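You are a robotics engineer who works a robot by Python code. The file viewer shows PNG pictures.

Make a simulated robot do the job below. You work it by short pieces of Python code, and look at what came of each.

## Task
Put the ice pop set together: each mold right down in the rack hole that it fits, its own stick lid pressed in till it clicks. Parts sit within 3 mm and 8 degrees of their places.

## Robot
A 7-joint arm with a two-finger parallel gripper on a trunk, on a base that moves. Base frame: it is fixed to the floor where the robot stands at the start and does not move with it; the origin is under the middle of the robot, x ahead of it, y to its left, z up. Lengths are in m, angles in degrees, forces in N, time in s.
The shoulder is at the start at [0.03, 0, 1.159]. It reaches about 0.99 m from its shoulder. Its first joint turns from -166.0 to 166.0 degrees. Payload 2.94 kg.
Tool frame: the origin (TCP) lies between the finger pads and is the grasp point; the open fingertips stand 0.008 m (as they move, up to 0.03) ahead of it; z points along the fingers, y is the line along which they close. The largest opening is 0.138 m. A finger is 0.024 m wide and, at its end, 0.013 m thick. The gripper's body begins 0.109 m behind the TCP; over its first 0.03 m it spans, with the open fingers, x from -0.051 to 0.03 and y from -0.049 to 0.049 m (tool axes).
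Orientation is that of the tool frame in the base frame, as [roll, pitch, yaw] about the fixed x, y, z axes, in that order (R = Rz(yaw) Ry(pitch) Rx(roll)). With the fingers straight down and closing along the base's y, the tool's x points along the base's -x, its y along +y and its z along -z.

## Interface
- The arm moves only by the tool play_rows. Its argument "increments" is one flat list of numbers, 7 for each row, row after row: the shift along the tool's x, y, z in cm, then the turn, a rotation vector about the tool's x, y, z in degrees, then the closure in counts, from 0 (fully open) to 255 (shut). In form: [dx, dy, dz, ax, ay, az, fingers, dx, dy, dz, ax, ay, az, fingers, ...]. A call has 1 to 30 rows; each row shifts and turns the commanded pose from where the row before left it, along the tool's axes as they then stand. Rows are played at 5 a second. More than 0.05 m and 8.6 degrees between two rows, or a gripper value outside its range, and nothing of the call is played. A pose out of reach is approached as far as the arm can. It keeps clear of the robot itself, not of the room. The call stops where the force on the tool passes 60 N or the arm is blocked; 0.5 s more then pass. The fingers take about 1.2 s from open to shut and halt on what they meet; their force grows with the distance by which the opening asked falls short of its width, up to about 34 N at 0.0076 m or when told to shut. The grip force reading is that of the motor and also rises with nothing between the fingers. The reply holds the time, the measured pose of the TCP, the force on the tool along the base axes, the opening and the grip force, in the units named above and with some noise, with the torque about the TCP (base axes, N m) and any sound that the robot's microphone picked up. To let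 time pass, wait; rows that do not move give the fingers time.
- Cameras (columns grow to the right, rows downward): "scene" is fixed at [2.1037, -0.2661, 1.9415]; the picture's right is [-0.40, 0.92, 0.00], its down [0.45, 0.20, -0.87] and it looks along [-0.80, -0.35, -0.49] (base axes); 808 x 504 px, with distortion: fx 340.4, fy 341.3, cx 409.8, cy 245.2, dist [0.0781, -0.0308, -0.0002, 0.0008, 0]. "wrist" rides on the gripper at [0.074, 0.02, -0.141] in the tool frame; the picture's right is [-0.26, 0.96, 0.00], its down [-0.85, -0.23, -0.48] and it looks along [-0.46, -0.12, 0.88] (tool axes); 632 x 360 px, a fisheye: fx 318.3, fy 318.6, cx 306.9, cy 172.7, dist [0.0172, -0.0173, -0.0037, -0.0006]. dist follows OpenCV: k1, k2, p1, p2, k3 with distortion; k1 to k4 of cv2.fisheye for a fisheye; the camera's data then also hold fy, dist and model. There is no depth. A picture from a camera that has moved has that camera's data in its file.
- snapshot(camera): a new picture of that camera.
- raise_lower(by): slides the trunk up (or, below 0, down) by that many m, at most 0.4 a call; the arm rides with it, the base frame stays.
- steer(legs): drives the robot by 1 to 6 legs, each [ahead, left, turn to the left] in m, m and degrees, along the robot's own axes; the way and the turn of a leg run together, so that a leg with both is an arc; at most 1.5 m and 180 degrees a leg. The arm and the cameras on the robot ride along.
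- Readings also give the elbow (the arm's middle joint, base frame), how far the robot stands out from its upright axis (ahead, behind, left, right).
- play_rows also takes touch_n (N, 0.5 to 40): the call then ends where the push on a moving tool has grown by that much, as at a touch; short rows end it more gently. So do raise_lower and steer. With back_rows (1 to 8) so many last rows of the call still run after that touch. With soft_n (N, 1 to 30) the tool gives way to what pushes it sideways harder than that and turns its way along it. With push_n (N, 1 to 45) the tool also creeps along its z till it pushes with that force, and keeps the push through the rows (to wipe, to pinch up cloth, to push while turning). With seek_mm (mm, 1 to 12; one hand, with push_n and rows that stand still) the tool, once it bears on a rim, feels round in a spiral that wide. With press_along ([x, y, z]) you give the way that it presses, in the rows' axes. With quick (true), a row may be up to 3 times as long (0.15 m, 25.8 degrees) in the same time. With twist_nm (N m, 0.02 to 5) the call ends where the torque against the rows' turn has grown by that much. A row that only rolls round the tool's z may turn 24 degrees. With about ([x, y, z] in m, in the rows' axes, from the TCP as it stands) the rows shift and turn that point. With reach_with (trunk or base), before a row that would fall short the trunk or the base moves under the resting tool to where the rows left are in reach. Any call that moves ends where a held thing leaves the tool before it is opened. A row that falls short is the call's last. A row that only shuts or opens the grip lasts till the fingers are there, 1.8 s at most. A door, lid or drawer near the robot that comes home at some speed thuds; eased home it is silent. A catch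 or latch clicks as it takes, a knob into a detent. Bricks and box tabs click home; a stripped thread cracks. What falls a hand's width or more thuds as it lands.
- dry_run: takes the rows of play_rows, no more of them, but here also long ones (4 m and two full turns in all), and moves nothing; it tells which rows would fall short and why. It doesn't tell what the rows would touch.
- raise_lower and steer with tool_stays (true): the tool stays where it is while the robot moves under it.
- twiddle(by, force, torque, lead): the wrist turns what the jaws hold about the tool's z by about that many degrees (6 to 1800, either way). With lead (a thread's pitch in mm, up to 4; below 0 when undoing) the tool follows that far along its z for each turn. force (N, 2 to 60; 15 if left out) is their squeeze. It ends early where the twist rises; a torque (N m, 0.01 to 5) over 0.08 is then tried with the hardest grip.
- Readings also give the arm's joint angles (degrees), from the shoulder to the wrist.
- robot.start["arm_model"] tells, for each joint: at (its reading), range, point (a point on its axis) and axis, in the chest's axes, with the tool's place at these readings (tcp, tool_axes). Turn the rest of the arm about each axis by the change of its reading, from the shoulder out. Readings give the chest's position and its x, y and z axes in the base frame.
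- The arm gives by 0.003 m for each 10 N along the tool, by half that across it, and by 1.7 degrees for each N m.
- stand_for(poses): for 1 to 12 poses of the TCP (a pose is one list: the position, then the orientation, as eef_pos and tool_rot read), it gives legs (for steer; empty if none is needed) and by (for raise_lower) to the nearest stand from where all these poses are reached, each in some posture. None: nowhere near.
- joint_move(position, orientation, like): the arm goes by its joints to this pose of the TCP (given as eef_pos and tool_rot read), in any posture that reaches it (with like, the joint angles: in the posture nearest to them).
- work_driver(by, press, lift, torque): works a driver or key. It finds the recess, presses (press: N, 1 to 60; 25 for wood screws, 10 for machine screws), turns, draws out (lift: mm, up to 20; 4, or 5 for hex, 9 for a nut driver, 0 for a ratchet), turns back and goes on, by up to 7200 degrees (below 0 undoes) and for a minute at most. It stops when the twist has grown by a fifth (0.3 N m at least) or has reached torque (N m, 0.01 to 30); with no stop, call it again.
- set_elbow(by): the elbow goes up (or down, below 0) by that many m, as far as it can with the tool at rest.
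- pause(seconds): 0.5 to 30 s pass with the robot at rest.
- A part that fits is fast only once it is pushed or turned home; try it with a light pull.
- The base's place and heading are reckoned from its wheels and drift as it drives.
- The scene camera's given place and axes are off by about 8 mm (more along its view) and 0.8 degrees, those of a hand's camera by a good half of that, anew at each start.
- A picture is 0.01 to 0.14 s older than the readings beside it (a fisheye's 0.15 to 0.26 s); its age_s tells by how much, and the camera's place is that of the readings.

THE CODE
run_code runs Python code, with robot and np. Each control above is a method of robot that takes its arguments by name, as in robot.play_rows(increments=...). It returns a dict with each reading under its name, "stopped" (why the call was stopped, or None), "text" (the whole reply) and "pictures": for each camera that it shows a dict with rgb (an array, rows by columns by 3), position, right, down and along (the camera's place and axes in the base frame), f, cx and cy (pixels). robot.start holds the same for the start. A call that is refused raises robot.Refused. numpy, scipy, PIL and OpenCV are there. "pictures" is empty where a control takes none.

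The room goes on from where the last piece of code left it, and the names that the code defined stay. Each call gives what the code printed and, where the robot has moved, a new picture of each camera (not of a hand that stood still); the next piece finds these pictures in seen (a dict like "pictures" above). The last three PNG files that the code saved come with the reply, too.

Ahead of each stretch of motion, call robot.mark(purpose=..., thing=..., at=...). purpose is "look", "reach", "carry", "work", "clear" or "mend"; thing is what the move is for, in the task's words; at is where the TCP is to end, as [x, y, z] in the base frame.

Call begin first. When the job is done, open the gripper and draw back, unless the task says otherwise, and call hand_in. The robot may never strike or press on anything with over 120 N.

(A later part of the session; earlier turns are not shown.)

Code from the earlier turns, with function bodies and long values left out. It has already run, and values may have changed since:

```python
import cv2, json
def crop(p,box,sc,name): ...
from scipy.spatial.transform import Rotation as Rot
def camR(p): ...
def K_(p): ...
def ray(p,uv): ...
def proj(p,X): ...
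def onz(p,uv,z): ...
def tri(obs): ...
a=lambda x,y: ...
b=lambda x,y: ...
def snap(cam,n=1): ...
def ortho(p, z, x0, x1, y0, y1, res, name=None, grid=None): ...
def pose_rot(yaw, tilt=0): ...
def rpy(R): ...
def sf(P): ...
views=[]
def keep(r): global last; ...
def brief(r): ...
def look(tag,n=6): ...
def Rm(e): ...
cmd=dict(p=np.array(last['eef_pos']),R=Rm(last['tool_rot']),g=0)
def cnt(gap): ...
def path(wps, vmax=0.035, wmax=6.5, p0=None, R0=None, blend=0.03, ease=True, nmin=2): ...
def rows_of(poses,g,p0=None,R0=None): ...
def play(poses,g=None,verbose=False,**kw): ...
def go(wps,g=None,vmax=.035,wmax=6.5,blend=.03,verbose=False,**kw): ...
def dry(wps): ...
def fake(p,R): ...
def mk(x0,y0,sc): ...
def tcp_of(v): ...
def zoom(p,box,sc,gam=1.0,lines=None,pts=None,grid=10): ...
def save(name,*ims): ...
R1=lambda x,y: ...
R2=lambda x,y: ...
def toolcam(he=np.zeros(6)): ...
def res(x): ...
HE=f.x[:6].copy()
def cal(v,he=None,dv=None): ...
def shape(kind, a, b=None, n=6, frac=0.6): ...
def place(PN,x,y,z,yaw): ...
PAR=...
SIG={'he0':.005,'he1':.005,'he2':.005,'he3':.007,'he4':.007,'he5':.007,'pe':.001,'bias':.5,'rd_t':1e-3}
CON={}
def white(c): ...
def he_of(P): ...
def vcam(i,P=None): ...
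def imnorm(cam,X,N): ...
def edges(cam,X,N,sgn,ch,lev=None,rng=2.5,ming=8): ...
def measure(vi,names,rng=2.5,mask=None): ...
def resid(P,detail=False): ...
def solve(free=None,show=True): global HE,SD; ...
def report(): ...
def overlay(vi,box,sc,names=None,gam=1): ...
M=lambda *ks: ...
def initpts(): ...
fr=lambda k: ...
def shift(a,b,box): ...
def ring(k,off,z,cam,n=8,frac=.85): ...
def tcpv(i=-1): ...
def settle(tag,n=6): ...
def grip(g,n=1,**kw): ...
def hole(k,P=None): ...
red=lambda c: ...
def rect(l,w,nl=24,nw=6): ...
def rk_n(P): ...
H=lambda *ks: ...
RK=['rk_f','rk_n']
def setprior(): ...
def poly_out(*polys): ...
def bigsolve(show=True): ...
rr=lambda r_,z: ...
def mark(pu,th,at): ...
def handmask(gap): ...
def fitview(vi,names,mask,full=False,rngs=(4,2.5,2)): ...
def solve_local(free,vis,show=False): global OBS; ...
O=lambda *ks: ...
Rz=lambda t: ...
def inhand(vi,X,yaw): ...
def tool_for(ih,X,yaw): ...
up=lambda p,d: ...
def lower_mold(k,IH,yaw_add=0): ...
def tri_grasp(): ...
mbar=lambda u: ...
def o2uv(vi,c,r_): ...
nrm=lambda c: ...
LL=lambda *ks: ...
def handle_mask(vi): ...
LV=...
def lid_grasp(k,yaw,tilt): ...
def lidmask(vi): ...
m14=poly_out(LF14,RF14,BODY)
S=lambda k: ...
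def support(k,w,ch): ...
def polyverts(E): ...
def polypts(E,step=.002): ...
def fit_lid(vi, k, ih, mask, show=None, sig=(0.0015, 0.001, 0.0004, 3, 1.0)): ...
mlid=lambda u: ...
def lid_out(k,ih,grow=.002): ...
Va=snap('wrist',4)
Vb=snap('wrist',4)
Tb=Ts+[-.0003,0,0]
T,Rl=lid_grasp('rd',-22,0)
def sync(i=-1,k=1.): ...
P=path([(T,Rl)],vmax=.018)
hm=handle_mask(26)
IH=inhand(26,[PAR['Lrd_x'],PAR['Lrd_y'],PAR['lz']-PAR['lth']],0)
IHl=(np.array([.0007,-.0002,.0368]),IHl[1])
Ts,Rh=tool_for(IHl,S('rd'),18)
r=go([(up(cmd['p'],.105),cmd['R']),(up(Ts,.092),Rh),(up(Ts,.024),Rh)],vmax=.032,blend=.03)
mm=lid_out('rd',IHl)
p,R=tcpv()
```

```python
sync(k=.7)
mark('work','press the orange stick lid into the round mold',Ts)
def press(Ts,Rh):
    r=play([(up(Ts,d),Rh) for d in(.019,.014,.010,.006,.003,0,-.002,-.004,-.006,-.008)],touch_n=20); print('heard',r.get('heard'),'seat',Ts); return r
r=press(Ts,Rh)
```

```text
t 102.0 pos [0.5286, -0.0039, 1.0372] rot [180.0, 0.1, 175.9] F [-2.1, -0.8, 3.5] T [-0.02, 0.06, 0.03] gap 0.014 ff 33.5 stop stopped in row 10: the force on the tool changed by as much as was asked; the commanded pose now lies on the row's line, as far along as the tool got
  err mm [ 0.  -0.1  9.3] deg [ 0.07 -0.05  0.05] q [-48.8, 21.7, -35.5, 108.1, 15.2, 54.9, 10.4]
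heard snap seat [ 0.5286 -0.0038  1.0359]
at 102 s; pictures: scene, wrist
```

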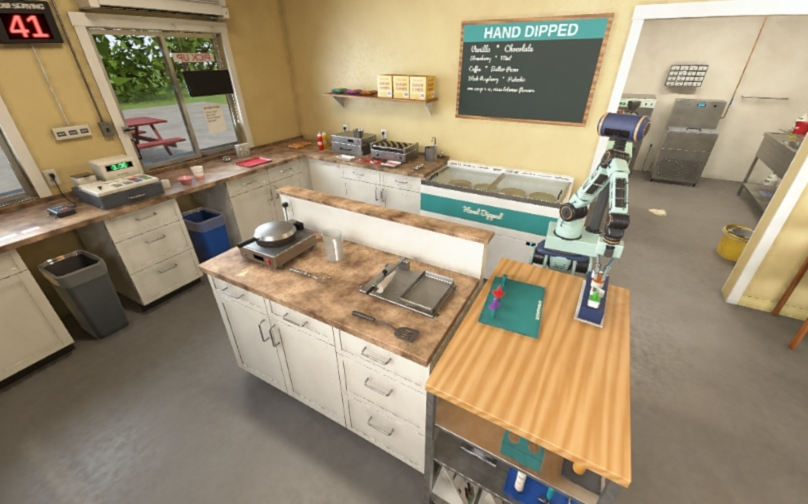

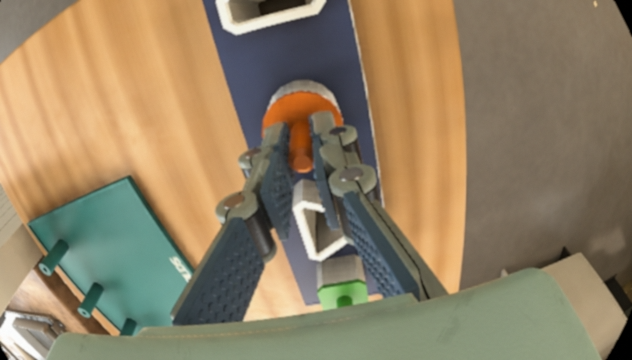

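```python
def pull(name,box):
    global Va,Vb,Pseat
    Va=snap('wrist',4); Pseat=cmd['p'].copy(); R=cmd['R']
    mark('work','light pull on the '+name,up(Pseat,.007))
    r=play([(up(Pseat,d),R) for d in(.003,.007,.007,.007)]); Vb=snap('wrist',4)
    print('heard',r.get('heard'),'mold in picture',shift(Va,Vb,box))
    save('a.png',zoom(Va,(220,0,380,180),4),zoom(Vb,(220,0,380,180),4))
pull('orange stick lid',(264,72,340,104))
for yaw,t in((0,15),(0,20),(10,20)):
    T,Rl=lid_grasp('tr',yaw,t); print(yaw,t,T,dry([(up(cmd['p'],.07),cmd['R']),(up(T,.07),Rl),(T,Rl),(up(T,.11),Rl),(up(S('tr'),.13),pose_rot(yaw-45.8,t)),(up(S('tr'),.03),pose_rot(yaw-45.8,t))]))
```

```text
t 102.8 pos [0.5283, -0.0025, 1.0429] rot [180.0, 0.2, 175.9] F [0.3, -0.4, -0.6] T [0.0, -0.01, -0.01] gap 0.014 ff 33.1 stop None
  err mm [-0.3  1.4 -1.3] deg [-0.01 -0.1  -0.  ] q [-49.1, 21.0, -35.7, 107.8, 14.6, 55.5, 10.9]
heard None mold in picture [-0.1573 -0.4146]
0 15 [ 0.7755 -0.4087  1.0095] every row is in reach
0 20 [ 0.7743 -0.4087  1.0097] every row is in reach
10 20 [ 0.7744 -0.4095  1.0097] every row is in reach
at 103 s; pictures: scene, wrist, a.png
```

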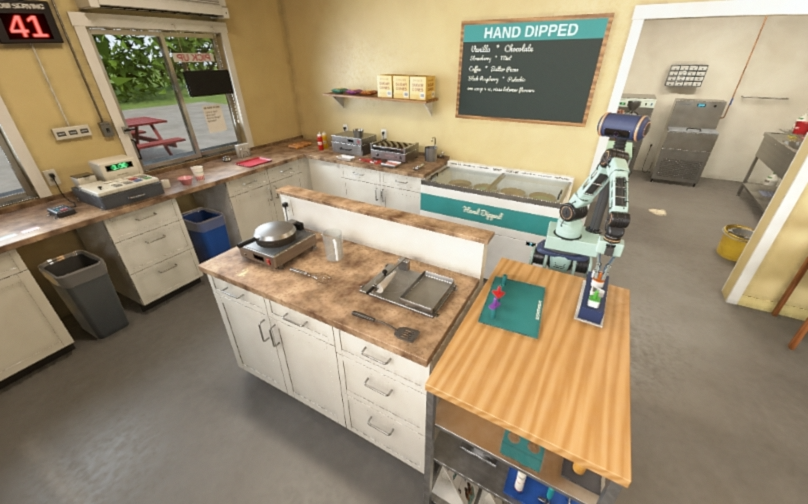

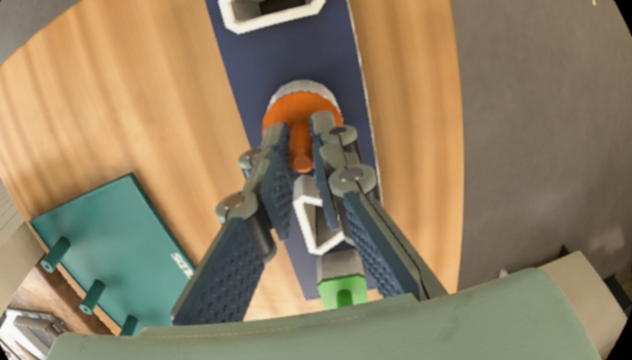

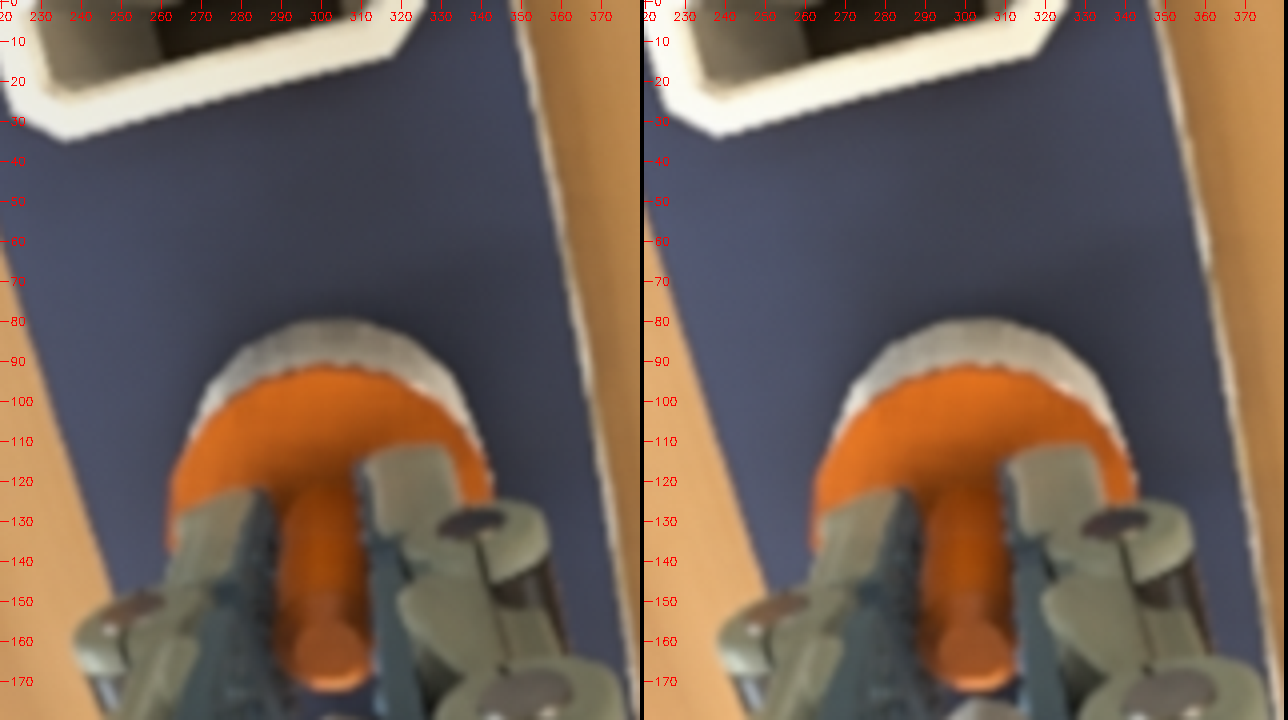

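```python
def reseat(name,lid,dxy=(0,0)):
    R=cmd['R']; p=Pseat+[dxy[0],dxy[1],0]; mark('carry',name+' right down in its hole',p)
    r=play([(up(p,d),R) for d in(.004,.001,-.001,-.0025)],touch_n=4); print(r.get('heard'))
    mark('clear',lid,up(p,.07)); r=grip(cnt(.04)); print(r.get('heard')); return p,R
p,R=reseat('round mold','orange stick lid',(0,-.0004))
T,Rl=lid_grasp('tr',5,18)
mark('reach','red triangular stick lid',T)
r=go([(up(p,.07),R),(up(T,.072),Rl),(up(T,.048),Rl)],vmax=.037,blend=.025)
V28=settle('above red')
fitview(28,LL('tr','bar'),lidmask(28))
save('a.png',overlay(28,(150,20,500,300),4))
```

```text
t 104.1 pos [0.5288, -0.0041, 1.0376] rot [180.0, 0.2, 175.9] F [-1.0, -0.8, 0.2] T [0.02, 0.03, -0.01] gap 0.014 ff 33.4 stop stopped in row 4: the force on the tool changed by as much as was asked; the commanded pose now lies on the row's line, as far along as the tool got
  err mm [0.2 0.2 2.9] deg [-0.01 -0.1  -0.  ] q [-48.7, 21.5, -35.4, 108.3, 15.0, 54.7, 10.5]
None
t 104.8 pos [0.5288, -0.0042, 1.0377] rot [180.0, 0.2, 175.9] F [-0.3, -0.6, -0.5] T [-0.01, 0.0, 0.01] gap 0.0403 ff 0.1 stop None
  err mm [ 0.  -0.1  0.1] deg [0. 0. 0.] q [-48.7, 21.5, -35.4, 108.3, 15.0, 54.7, 10.5]
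None
t 108.6 pos [0.7747, -0.4099, 1.0579] rot [-179.9, 17.9, -175.2] F [-0.1, 0.2, -0.2] T [-0.01, 0.03, 0.02] gap 0.0403 ff 0.1 stop None
  err mm [-0.1 -0.8  0.3] deg [-0.1   0.09 -0.23] q [10.8, 51.6, -29.6, 55.2, 35.9, 64.8, -44.2]
28 above red tcp [ 0.774  -0.4105  1.0594] rpy [-179.8153   17.9984 -175.1483] F [-0.1, -0.5, -0.7] gap 0.0403 ff 0.0
Ltr_f n13 0.16; Ltr_n n8 0.16; Lbar_f n5 0.51; Lbar_n n11 0.28
fit tcp [ 0.7737 -0.4098  1.0588] [-179.8153   18.0175 -175.1953] vs cmd mm [-1.1 -0.8  1.1]
at 109 s; pictures: scene, wrist, a.png
```

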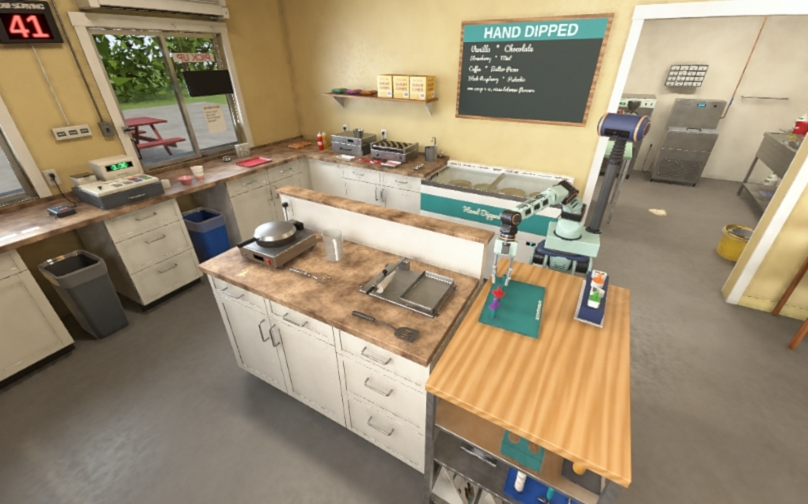

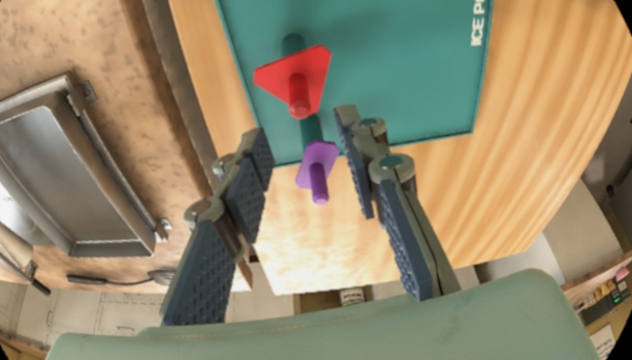

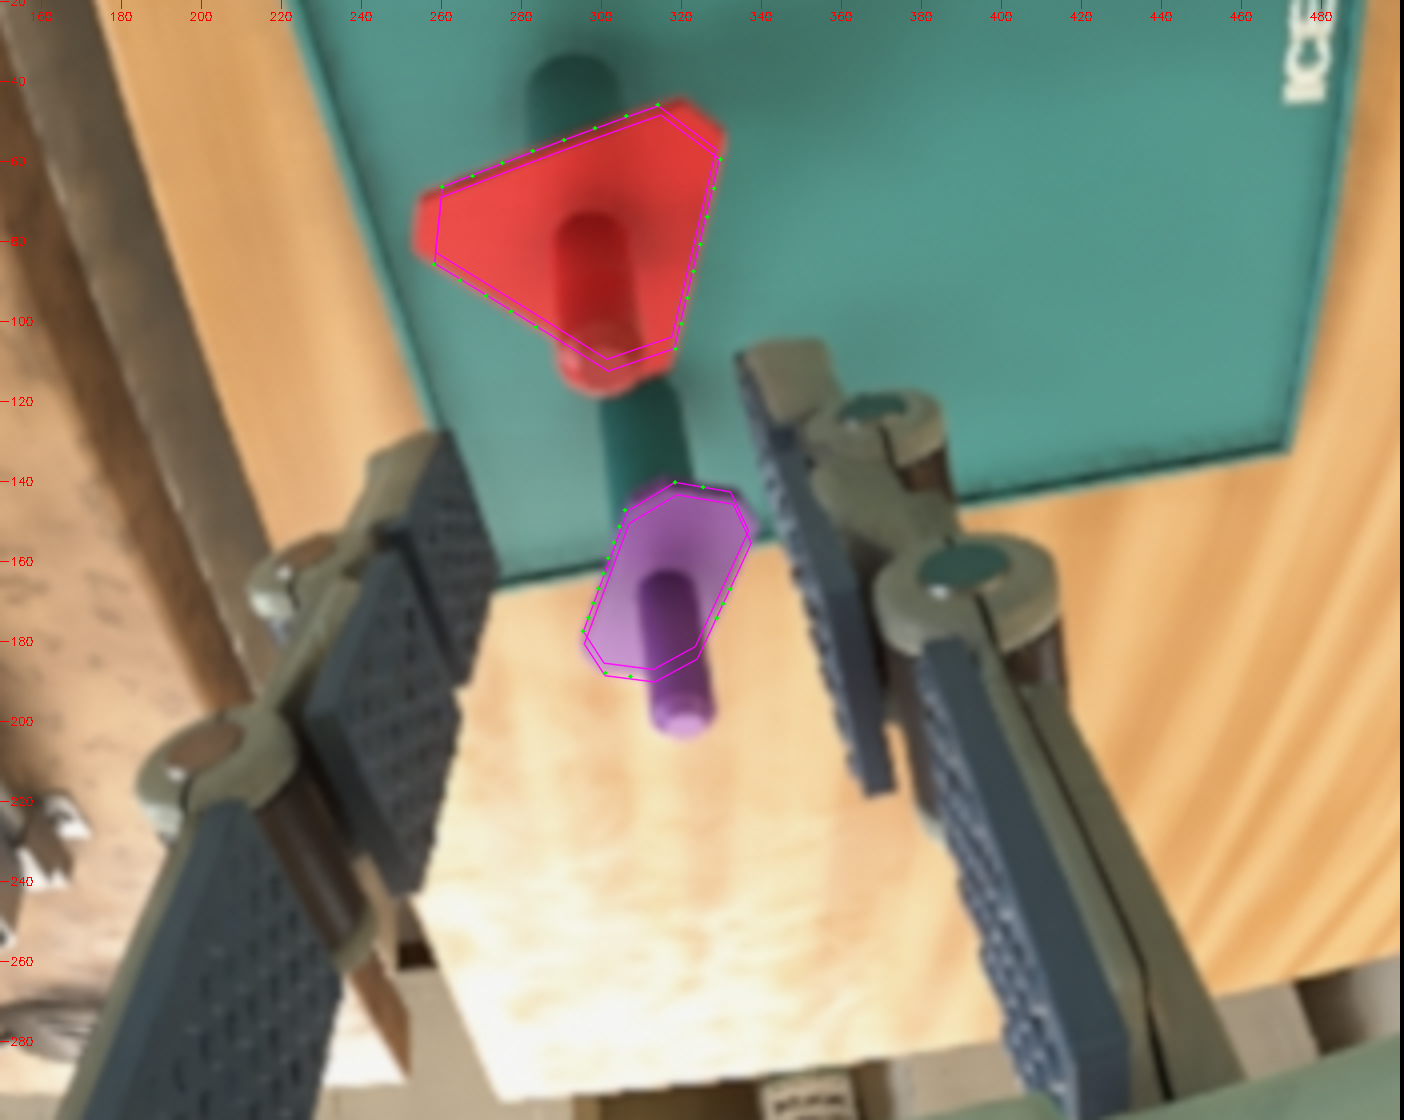

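```python
sync(k=.65)
P=path([(T,Rl)],vmax=.018)
r=play(P+[P[-1]]*2,[cnt(.04)]*(len(P)+1)+[255])
V29=settle('red gripped')
hm=handle_mask(29); fitview(29,LL('bar'),lambda u:hm(u) and m14(u))
IH=inhand(29,[PAR['Ltr_x'],PAR['Ltr_y'],PAR['lz']-PAR['lth']],PAR['Ltr_t']); print(IH[0]); IH[0][1]=-.0003
IHl=fit_lid(29,'tr',IH,mlid,'a.png',sig=(.0015,.001,.0004,2,.3)); print(IHl[0])
```

```text
t 111.3 pos [0.7745, -0.4084, 1.0093] rot [-179.8, 18.0, -174.9] F [-0.2, 0.5, -0.1] T [-0.02, -0.02, -0.01] gap 0.014 ff 33.6 stop None
  err mm [-0.3  0.7 -0.3] deg [-0.19 -0.02  0.04] q [10.9, 53.7, -27.7, 59.3, 36.8, 58.7, -46.7]
29 red gripped tcp [ 0.7751 -0.4087  1.0092] rpy [-179.7889   17.9556 -174.7926] F [-0.3, -0.3, 0.1] gap 0.014 ff 34.1
Lbar_f n1 0.34; Lbar_n n8 0.16
fit tcp [ 0.7748 -0.4091  1.0094] [-179.7878   17.9816 -174.8612] vs cmd mm [-0.  -0.1 -0.2]
[0.0082 0.0002 0.0389]
lid fit mm [-0.05  0.23  1.35] yaw,tilt [ 0.03 -0.04] n 41 rms 0.2728580453198998 sd [0.33 0.13 0.58 0.27 0.3 ]
[ 0.0077 -0.0001  0.0376]
at 112 s; pictures: scene, wrist, a.png
```

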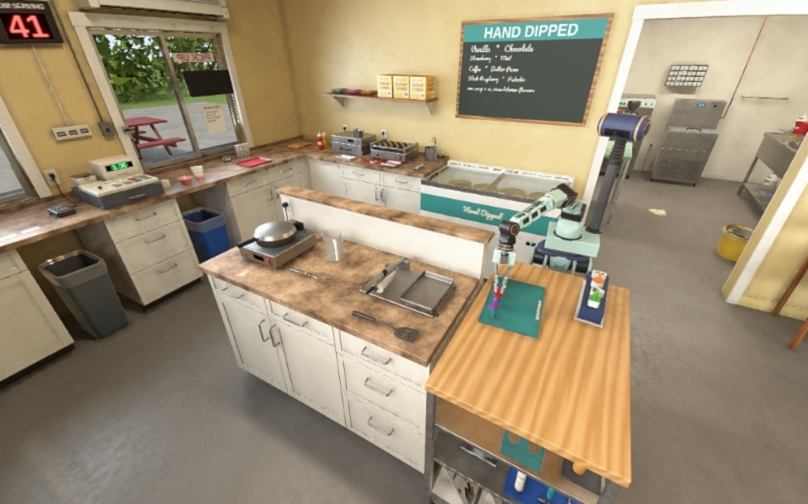

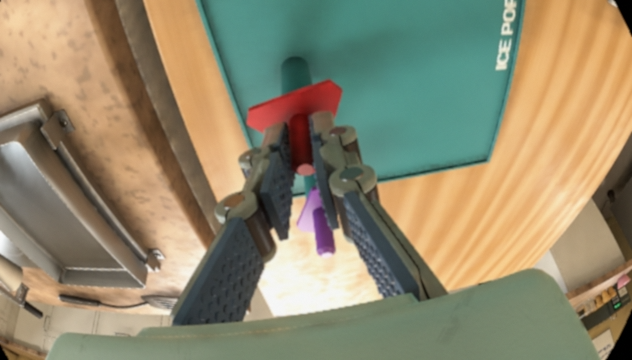

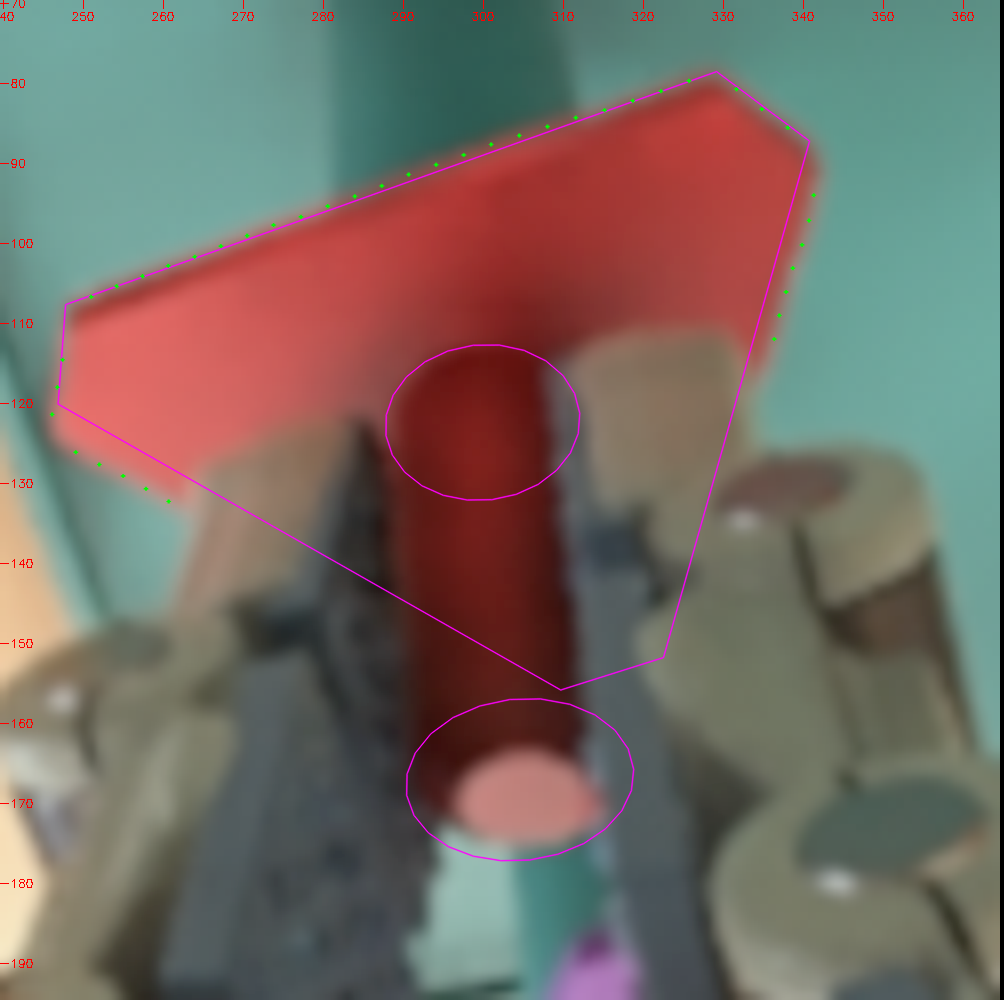

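```python
def along_ray(ih,dz):
    d=ih[0]-toolcam(HE)['position']; d/=-(d@ih[1][:,2]); return ih[0]+d*dz,ih[1]
IHl=along_ray(IHl,.0009); print(IHl[0])
Ts,Rh=tool_for(IHl,S('tr'),PAR['Str_t']+120); print(Ts,rpy(Rh))
mark('carry','red triangular stick lid to the triangular mold',Ts)
r=go([(up(cmd['p'],.105),cmd['R']),(up(Ts,.095),Rh),(up(Ts,.024),Rh)],vmax=.032,blend=.03); print(r.get('heard'))
V30=settle('red at rim')
mm=lid_out('tr',IHl)
def lids_on(vi,ks):
    cam=vcam(vi); ps=[]
    for k in ks:
        x,y,z=S(k); X=np.vstack([place(shape('rd',r_),x,y,z+h,0)[0] for r_,h in((.03,-.03),(.03,.005),(.01,.046))]); ps.append(cv2.convexHull(proj(cam,X).astype(np.float32))[:,0])
    return poly_out(*ps)
lo=lids_on(30,('rd','sq'))
fitview(30,['Str','Sbar']+RK,lambda u:mm(u) and lo(u))
p,R=tcpv(); print('plate',p+R@IHl[0],rpy(R@IHl[1]),S('tr'),PAR['Str_t']+120)
fit_lid(30,'tr',IHl,mlid,sig=(.0015,.001,.0004,2,.3))
save('b.png',overlay(30,(100,0,500,260),3,['Str','Sbar']+RK)); save('a.png',overlay(30,(230,30,370,150),7,['Str']))
```

```text
[ 0.0074 -0.0002  0.0387]
[ 0.6025 -0.0094  1.0381] [-179.7879   17.9367  139.3383]
t 116.4 pos [0.6021, -0.0087, 1.0606] rot [-179.8, 17.9, 139.4] F [0.0, -0.1, -0.3] T [-0.02, -0.01, 0.0] gap 0.014 ff 33.6 stop None
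  err mm [-0.4  0.7 -1.5] deg [0.03 0.02 0.07] q [-65.5, 31.2, -54.1, 101.4, 12.5, 50.0, 51.0]
None
30 red at rim tcp [ 0.6019 -0.0097  1.0614] rpy [-179.7808   17.7973  139.4083] F [0.1, -0.1, 0.3] gap 0.014 ff 33.9
Str n4 0.09; Sbar n3 0.00; rk_f n10 0.20; rk_n n8 0.19
fit tcp [ 0.6021 -0.0087  1.0614] [-179.8282   17.8198  139.3586] vs cmd mm [-0.4  0.7 -0.7]
plate [ 0.6055 -0.0121  1.0223] [ 0.1222  0.0146 24.4272] [ 0.606  -0.0128  0.999 ] 24.394446537573728
lid fit mm [0.72 0.4  0.91] yaw,tilt [-0.01 -0.06] n 41 rms 0.2791368058933205 sd [0.31 0.12 0.55 0.28 0.31]
at 117 s; pictures: scene, wrist, b.png, a.png
```

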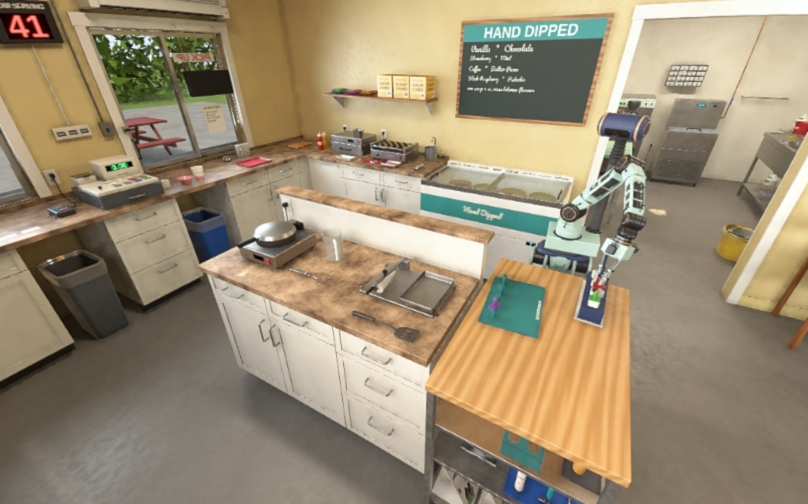

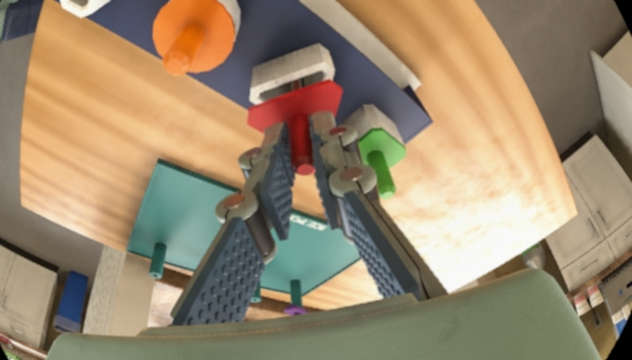

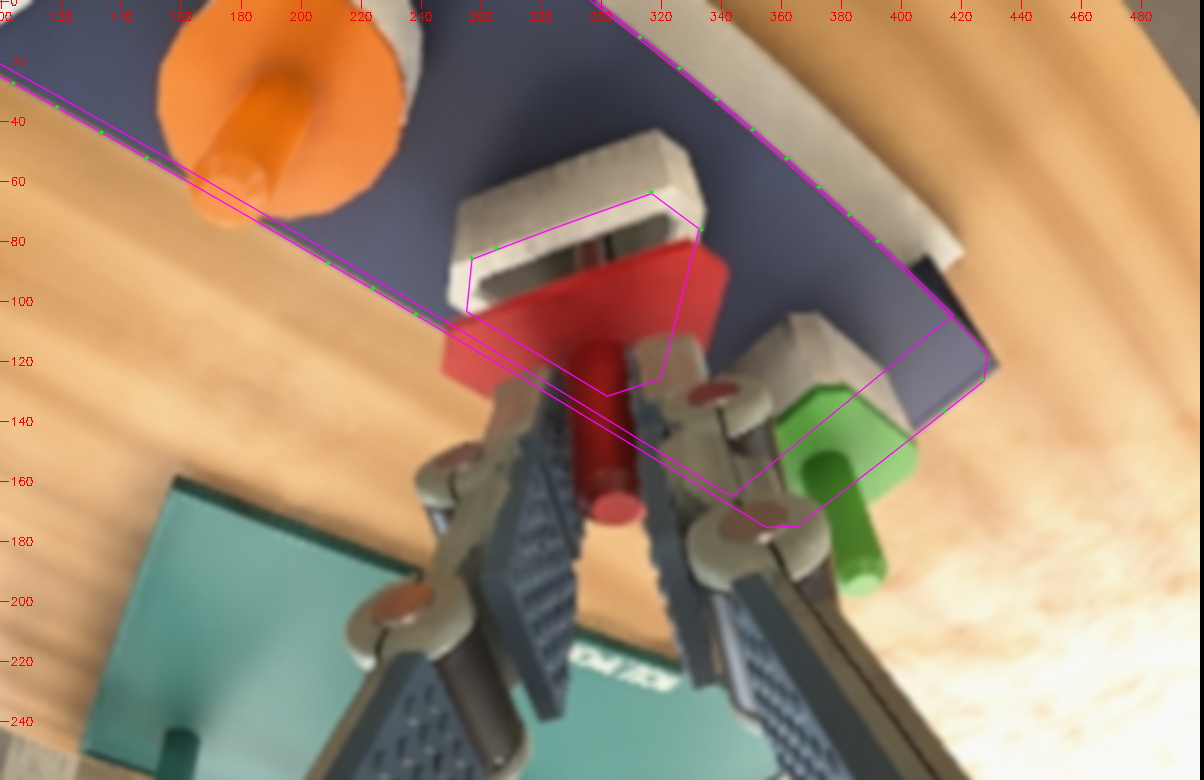

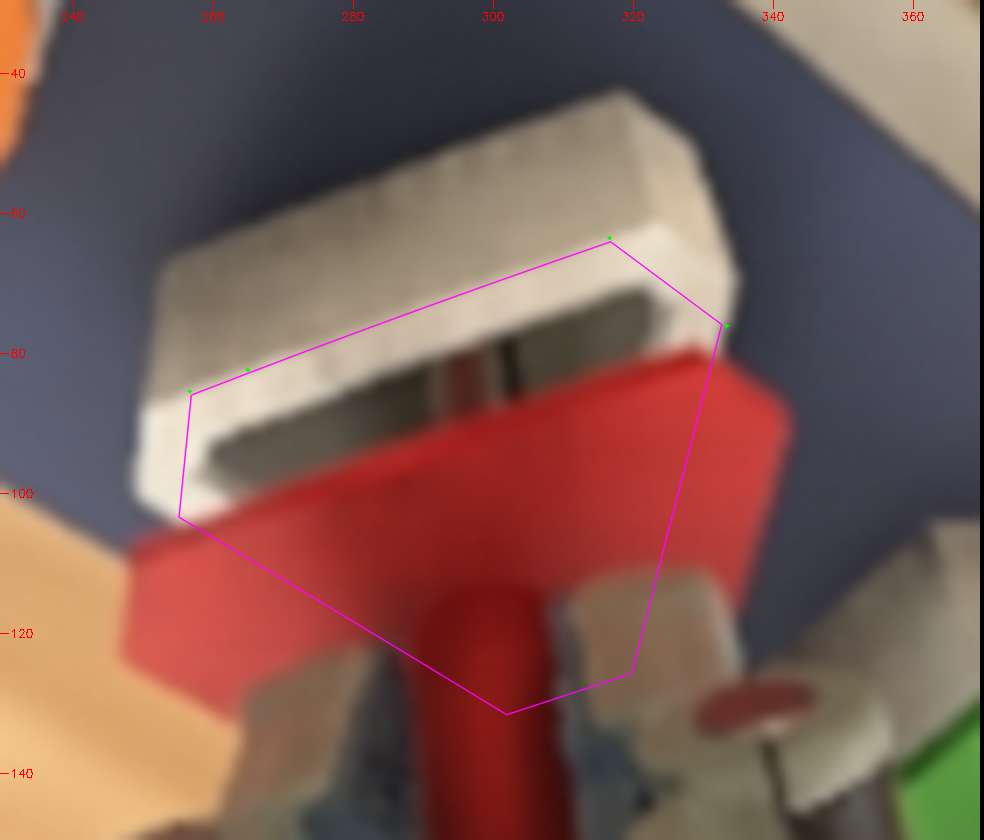

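```python
sync(k=.8)
Ts=Ts+Rh@np.array([-.0002,-.0002,0])
mark('work','press the red stick lid into the triangular mold',Ts)
r=press(Ts,Rh)
```

```text
t 119.8 pos [0.6026, -0.0088, 1.0395] rot [-179.9, 17.8, 139.4] F [-2.3, 0.7, 4.3] T [0.01, 0.06, 0.0] gap 0.014 ff 34.2 stop stopped in row 10: the force on the tool changed by as much as was asked; the commanded pose now lies on the row's line, as far along as the tool got
  err mm [0.1 0.9 9.4] deg [0.17 0.03 0.1 ] q [-64.0, 32.8, -52.4, 102.7, 13.8, 47.1, 50.5]
heard snap seat [ 0.6025 -0.0097  1.0381]
at 120 s; pictures: scene, wrist
```

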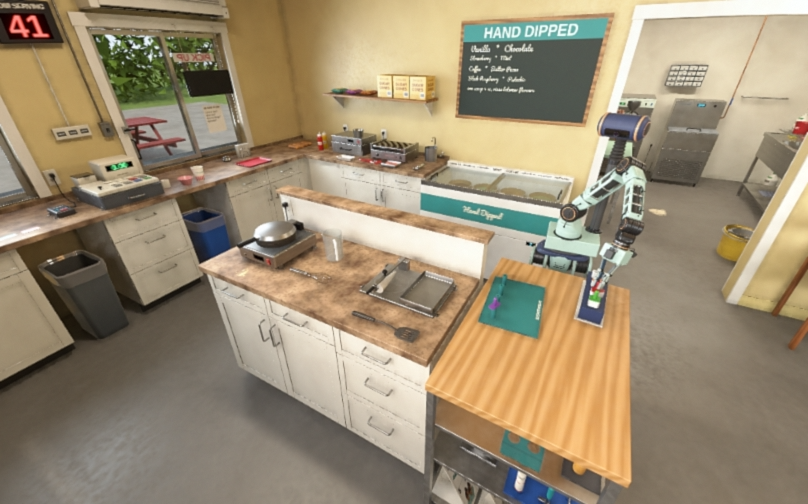

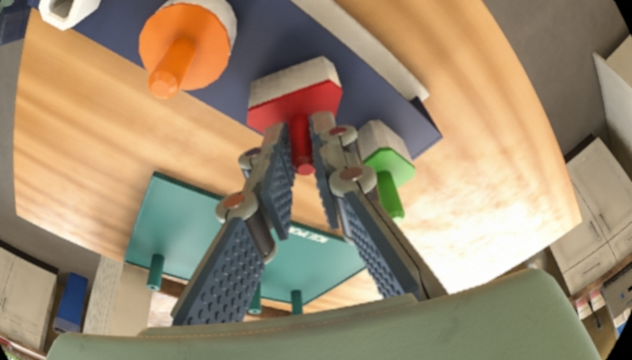

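```python
pull('red stick lid',(245,50,345,105))
for yaw,t in((-10,28),(-10,31),(-15,31),(-5,33),(-10,34)):
    T,Rl=lid_grasp('bar',yaw,t); Rr=pose_rot(yaw-70.2,t)
    print(yaw,t,T,dry([(up(cmd['p'],.07),cmd['R']),(up(T,.07),Rl),(T,Rl),(up(T,.105),Rl),(up(S('bar'),.135),Rr),(up(S('bar'),.03),Rr)]), 'wrist dist',[np.linalg.norm(up(T,d)-Rl[:,2]*.272-[.106,-.151,1.159]).round(3) for d in(0,.105)])
```

```text
t 120.7 pos [0.603, -0.0104, 1.0453] rot [-179.9, 18.1, 139.3] F [-0.8, 1.7, -0.4] T [0.1, -0.03, -0.02] gap 0.014 ff 33.5 stop None
  err mm [ 0.4 -1.6 -1.2] deg [-0.2  -0.23 -0.1 ] q [-64.6, 32.2, -52.9, 102.7, 13.2, 47.5, 50.9]
heard None mold in picture [-0.1613 -0.4449]
-10 28 [ 0.8632 -0.408   1.0096] every row is in reach wrist dist [np.float64(0.68), np.float64(0.701)]
-10 31 [ 0.8626 -0.4079  1.0093] every row is in reach wrist dist [np.float64(0.666), np.float64(0.687)]
-15 31 [ 0.8627 -0.4073  1.0093] every row is in reach wrist dist [np.float64(0.664), np.float64(0.686)]
-5 33 [ 0.8621 -0.4084  1.0091] every row is in reach wrist dist [np.float64(0.66), np.float64(0.681)]
-10 34 [ 0.862  -0.4078  1.009 ] every row is in reach wrist dist [np.float64(0.653), np.float64(0.673)]
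at 121 s; pictures: scene, wrist, a.png
```

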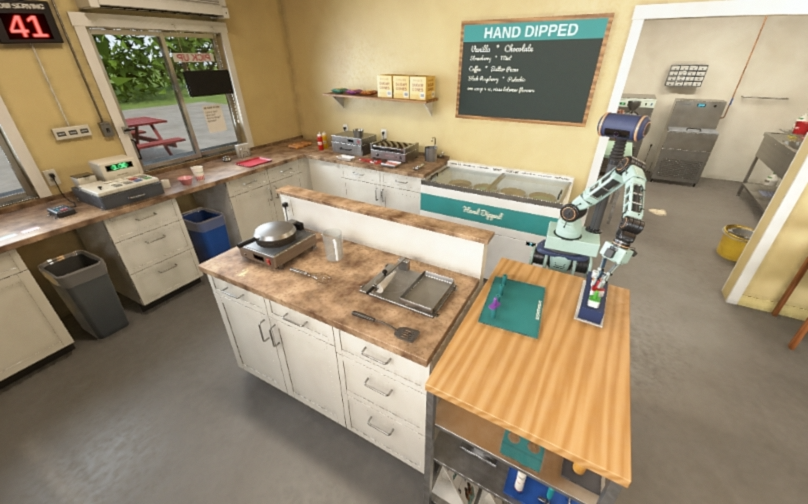

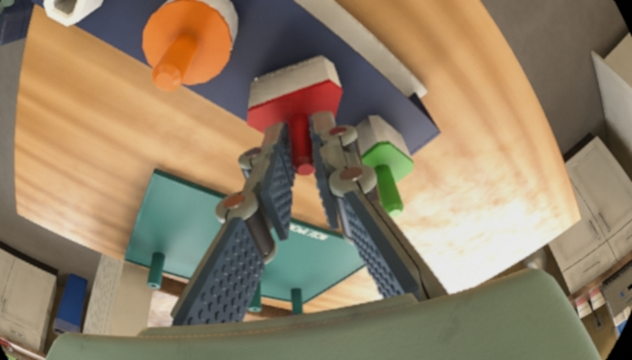

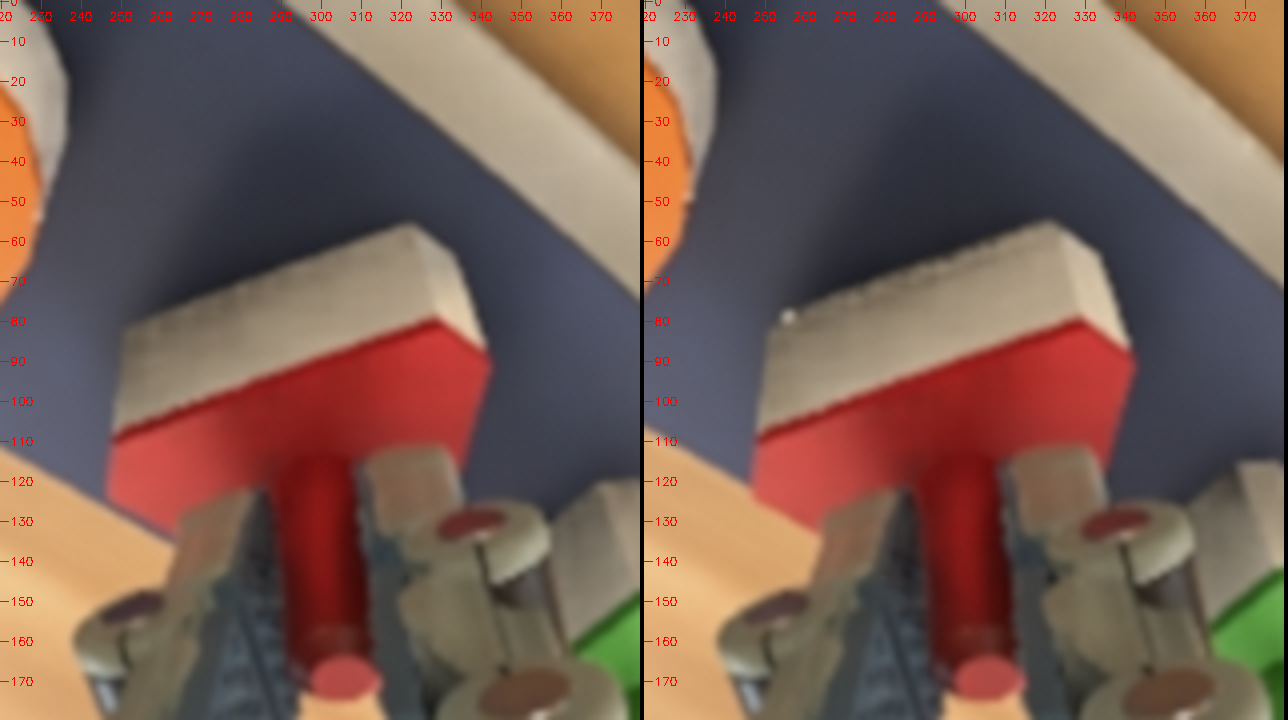

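```python
p,R=reseat('triangular mold','red stick lid',(0,0))
T,Rl=lid_grasp('bar',-10,31)
mark('reach','purple flat stick lid',T)
r=go([(up(p,.074),R),(up(T,.075),Rl),(up(T,.048),Rl)],vmax=.037,blend=.025)
V31=settle('above purple')
fitview(31,LL('bar'),lidmask(31))
save('a.png',overlay(31,(200,0,400,180),6))
```

```text
t 122.0 pos [0.6018, -0.0089, 1.0386] rot [-179.9, 17.9, 139.3] F [-0.6, 1.2, 0.4] T [0.05, 0.02, 0.0] gap 0.014 ff 33.9 stop stopped in row 4: the force on the tool changed by as much as was asked; the commanded pose now lies on the row's line, as far along as the tool got
  err mm [-0.8 -0.1  1.6] deg [-0.07 -0.08 -0.1 ] q [-64.2, 32.6, -52.4, 103.0, 13.6, 46.9, 50.8]
None
t 122.8 pos [0.6026, -0.0112, 1.0407] rot [-179.9, 17.9, 139.3] F [-0.4, -0.4, -0.7] T [0.0, 0.0, -0.01] gap 0.0397 ff 0.0 stop None
  err mm [ 0.8 -2.3  2.1] deg [0. 0. 0.] q [-64.0, 32.6, -52.4, 103.0, 13.6, 46.8, 50.7]
None
t 126.8 pos [0.8639, -0.4088, 1.059] rot [-179.3, 31.0, 170.4] F [-1.0, 0.5, -0.1] T [0.0, 0.0, 0.05] gap 0.0397 ff 0.0 stop None
  err mm [ 1.3 -0.9  1.7] deg [-0.59  0.1   0.04] q [10.8, 56.3, -23.4, 48.7, 31.9, 48.9, -24.5]
31 above purple tcp [ 0.8658 -0.4096  1.0592] rpy [-179.3412   31.1976  170.3811] F [0.0, -0.3, -0.4] gap 0.0397 ff 0.0
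Lbar_f n18 0.27; Lbar_n n12 0.30
fit tcp [ 0.8646 -0.4091  1.0588] [-179.369    31.1415  170.3695] vs cmd mm [ 2.  -1.2  1.5]
at 127 s; pictures: scene, wrist, a.png
```

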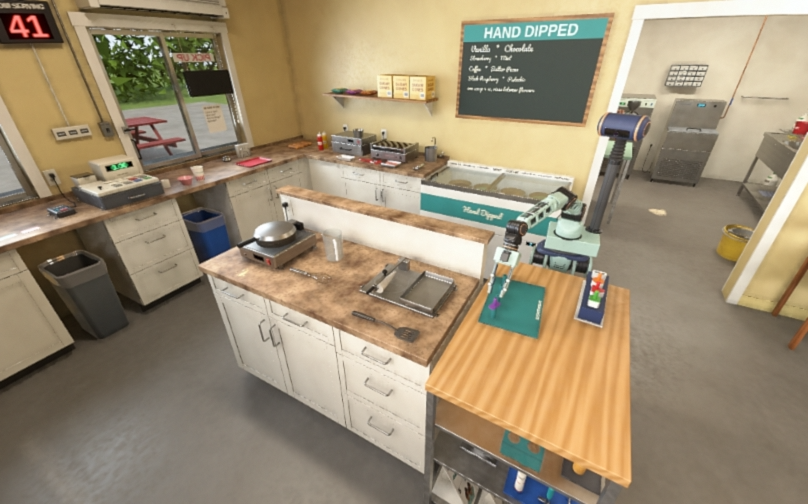

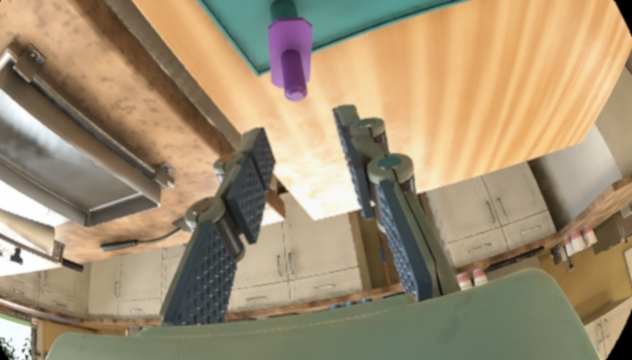

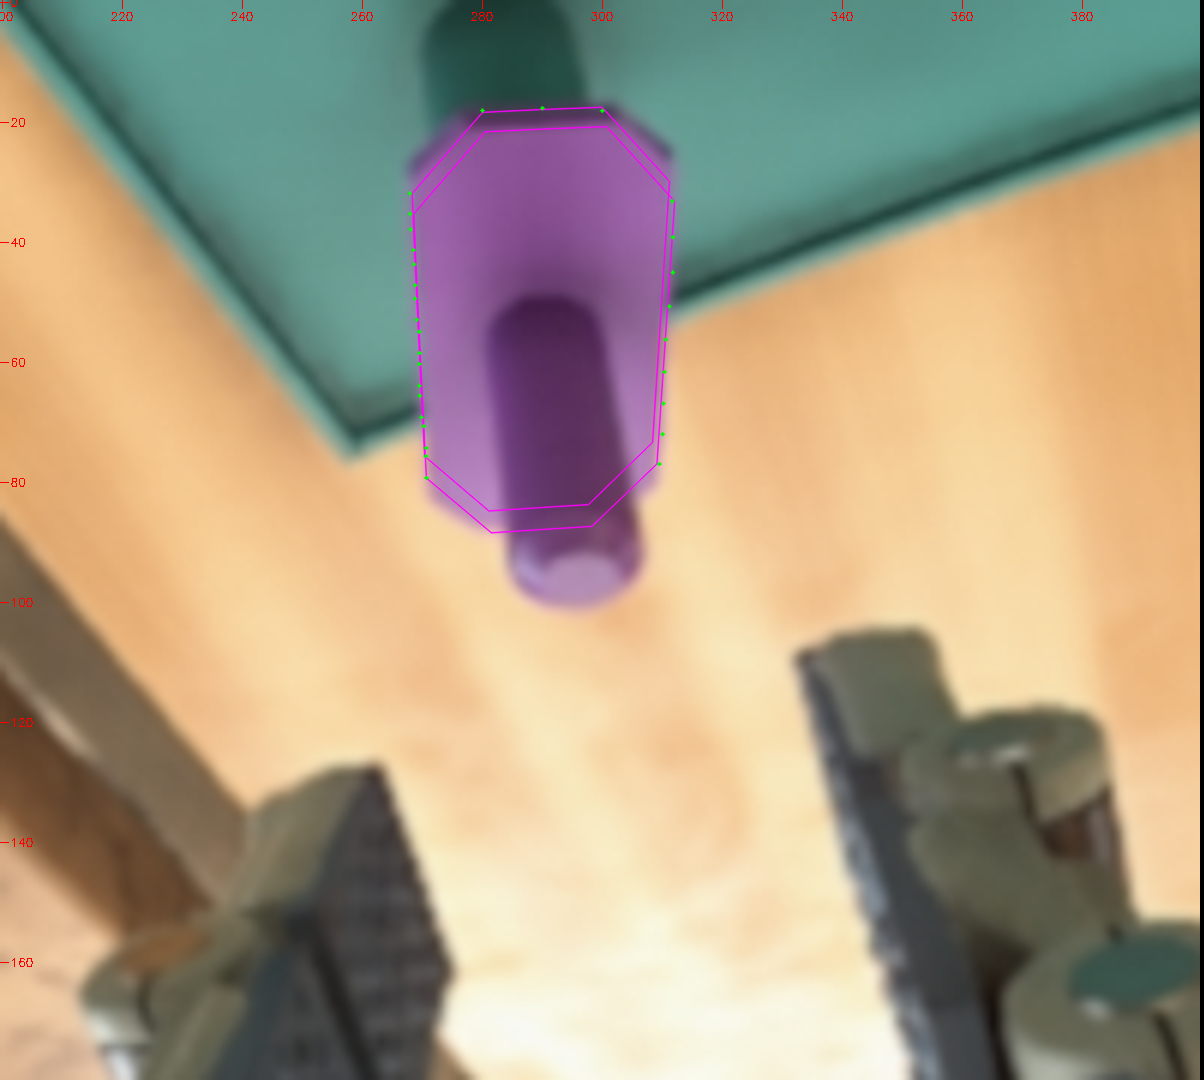

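```python
PAR.update(mt_x=.7355,mt_y=-.3375,mt_z=.904,mt_t=0.,mt_l=.189,mt_w=.1245,bias4=0.); SIG['bias4']=.3
CON['mat']=dict(f=lambda P:place(rect(P['mt_l'],P['mt_w'],24,16),P['mt_x'],P['mt_y'],P['mt_z'],P['mt_t']),sgn=1,ch=lambda c:c[...,0],side=1,b='bias4',lev=185,ming=12)
MV=[21,25,26,28,29,31]
def matmask(vi):
    cam=vcam(vi); ps=[]
    for k in ('rd','tr','bar'):
        X=np.vstack([place(shape('rd',r_),PAR['L'+k+'_x'],PAR['L'+k+'_y'],z,0)[0] for r_,z in((.012,.9),(.034,.972),(.01,1.016))]); ps.append(cv2.convexHull(proj(cam,X).astype(np.float32))[:,0])
    a_=poly_out(*ps); b_=m14 if views[vi]['gap']<.02 else handmask(views[vi]['gap']); return lambda u:a_(u) and b_(u)
for rng in (5,3,2):
    for vi in MV: measure(vi,['mat'],rng,matmask(vi))
    solve_local(lambda k:k.startswith('mt_') or k=='bias4',MV,rng==2)
setprior(); solve_local(lambda k:k.startswith(('mt_','Lbar','v31_','v29_','v28_')) or k=='bias4',MV+list(LV),True)
print(tcpv(31)[0],tcpv(29)[0])
sync(k=.7); T,Rl=lid_grasp('bar',-10,31)
P=path([(T,Rl)],vmax=.018)
r=play(P+[P[-1]]*2,[cnt(.04)]*(len(P)+1)+[255])
V32=settle('purple gripped')
fitview(32,['mat'],matmask(32))
IH=inhand(32,[PAR['Lbar_x'],PAR['Lbar_y'],PAR['lz']-PAR['lth']],PAR['Lbar_t']); print(IH[0],IH[1][:,2]); IH[0][1]=-.0002
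IHl=fit_lid(32,'bar',IH,mlid,'a.png',sig=(.0015,.001,.0002,2,.3)); print(IHl[0])
save('b.png',overlay(32,(150,0,500,220),4))
```

```text
mt_x 725.8±70.7; mt_y -338.5±0.2; mt_z 908.1±0.6; mt_t 0.0±0.1; mt_l 198.2±70.7; mt_w 125.6±0.3; bias4 0.6±0.2
Lbar_x 869.2±0.1; Lbar_y -409.0±0.1; Lbar_t -25.2±0.2; mt_x 725.3±70.0; mt_y -338.6±0.2; mt_z 908.5±0.8; mt_t 0.1±0.1; mt_l 197.7±70.0; mt_w 125.1±0.4; bias4 0.3±0.3
[ 0.8644 -0.4089  1.0585] [ 0.7746 -0.4089  1.0092]
t 129.3 pos [0.8621, -0.4085, 1.0118] rot [-179.9, 30.9, 170.0] F [0.0, 0.0, 0.7] T [0.01, 0.02, 0.0] gap 0.0138 ff 33.7 stop None
  err mm [-0.3 -0.7  2.5] deg [-0.07  0.11 -0.05] q [10.4, 58.5, -23.4, 52.6, 35.2, 43.9, -27.7]
32 purple gripped tcp [ 0.8631 -0.4082  1.011 ] rpy [179.9924  30.9213 170.0284] F [0.2, -0.5, -0.2] gap 0.0138 ff 34.5
mat n13 0.49
fit tcp [ 0.8619 -0.4081  1.0107] [-179.9133   30.8908  170.0797] vs cmd mm [-0.5 -0.3  1.3]
[0.0146 0.0004 0.0388] [-0.5134 -0.0013 -0.8581]
lid fit mm [1.27 0.11 0.11] yaw,tilt [ 0.07 -0.05] n 39 rms 0.336593742439329 sd [0.2  0.09 0.23 0.38 0.3 ]
[ 0.0158 -0.0001  0.0387]
at 130 s; pictures: scene, wrist, a.png, b.png
```

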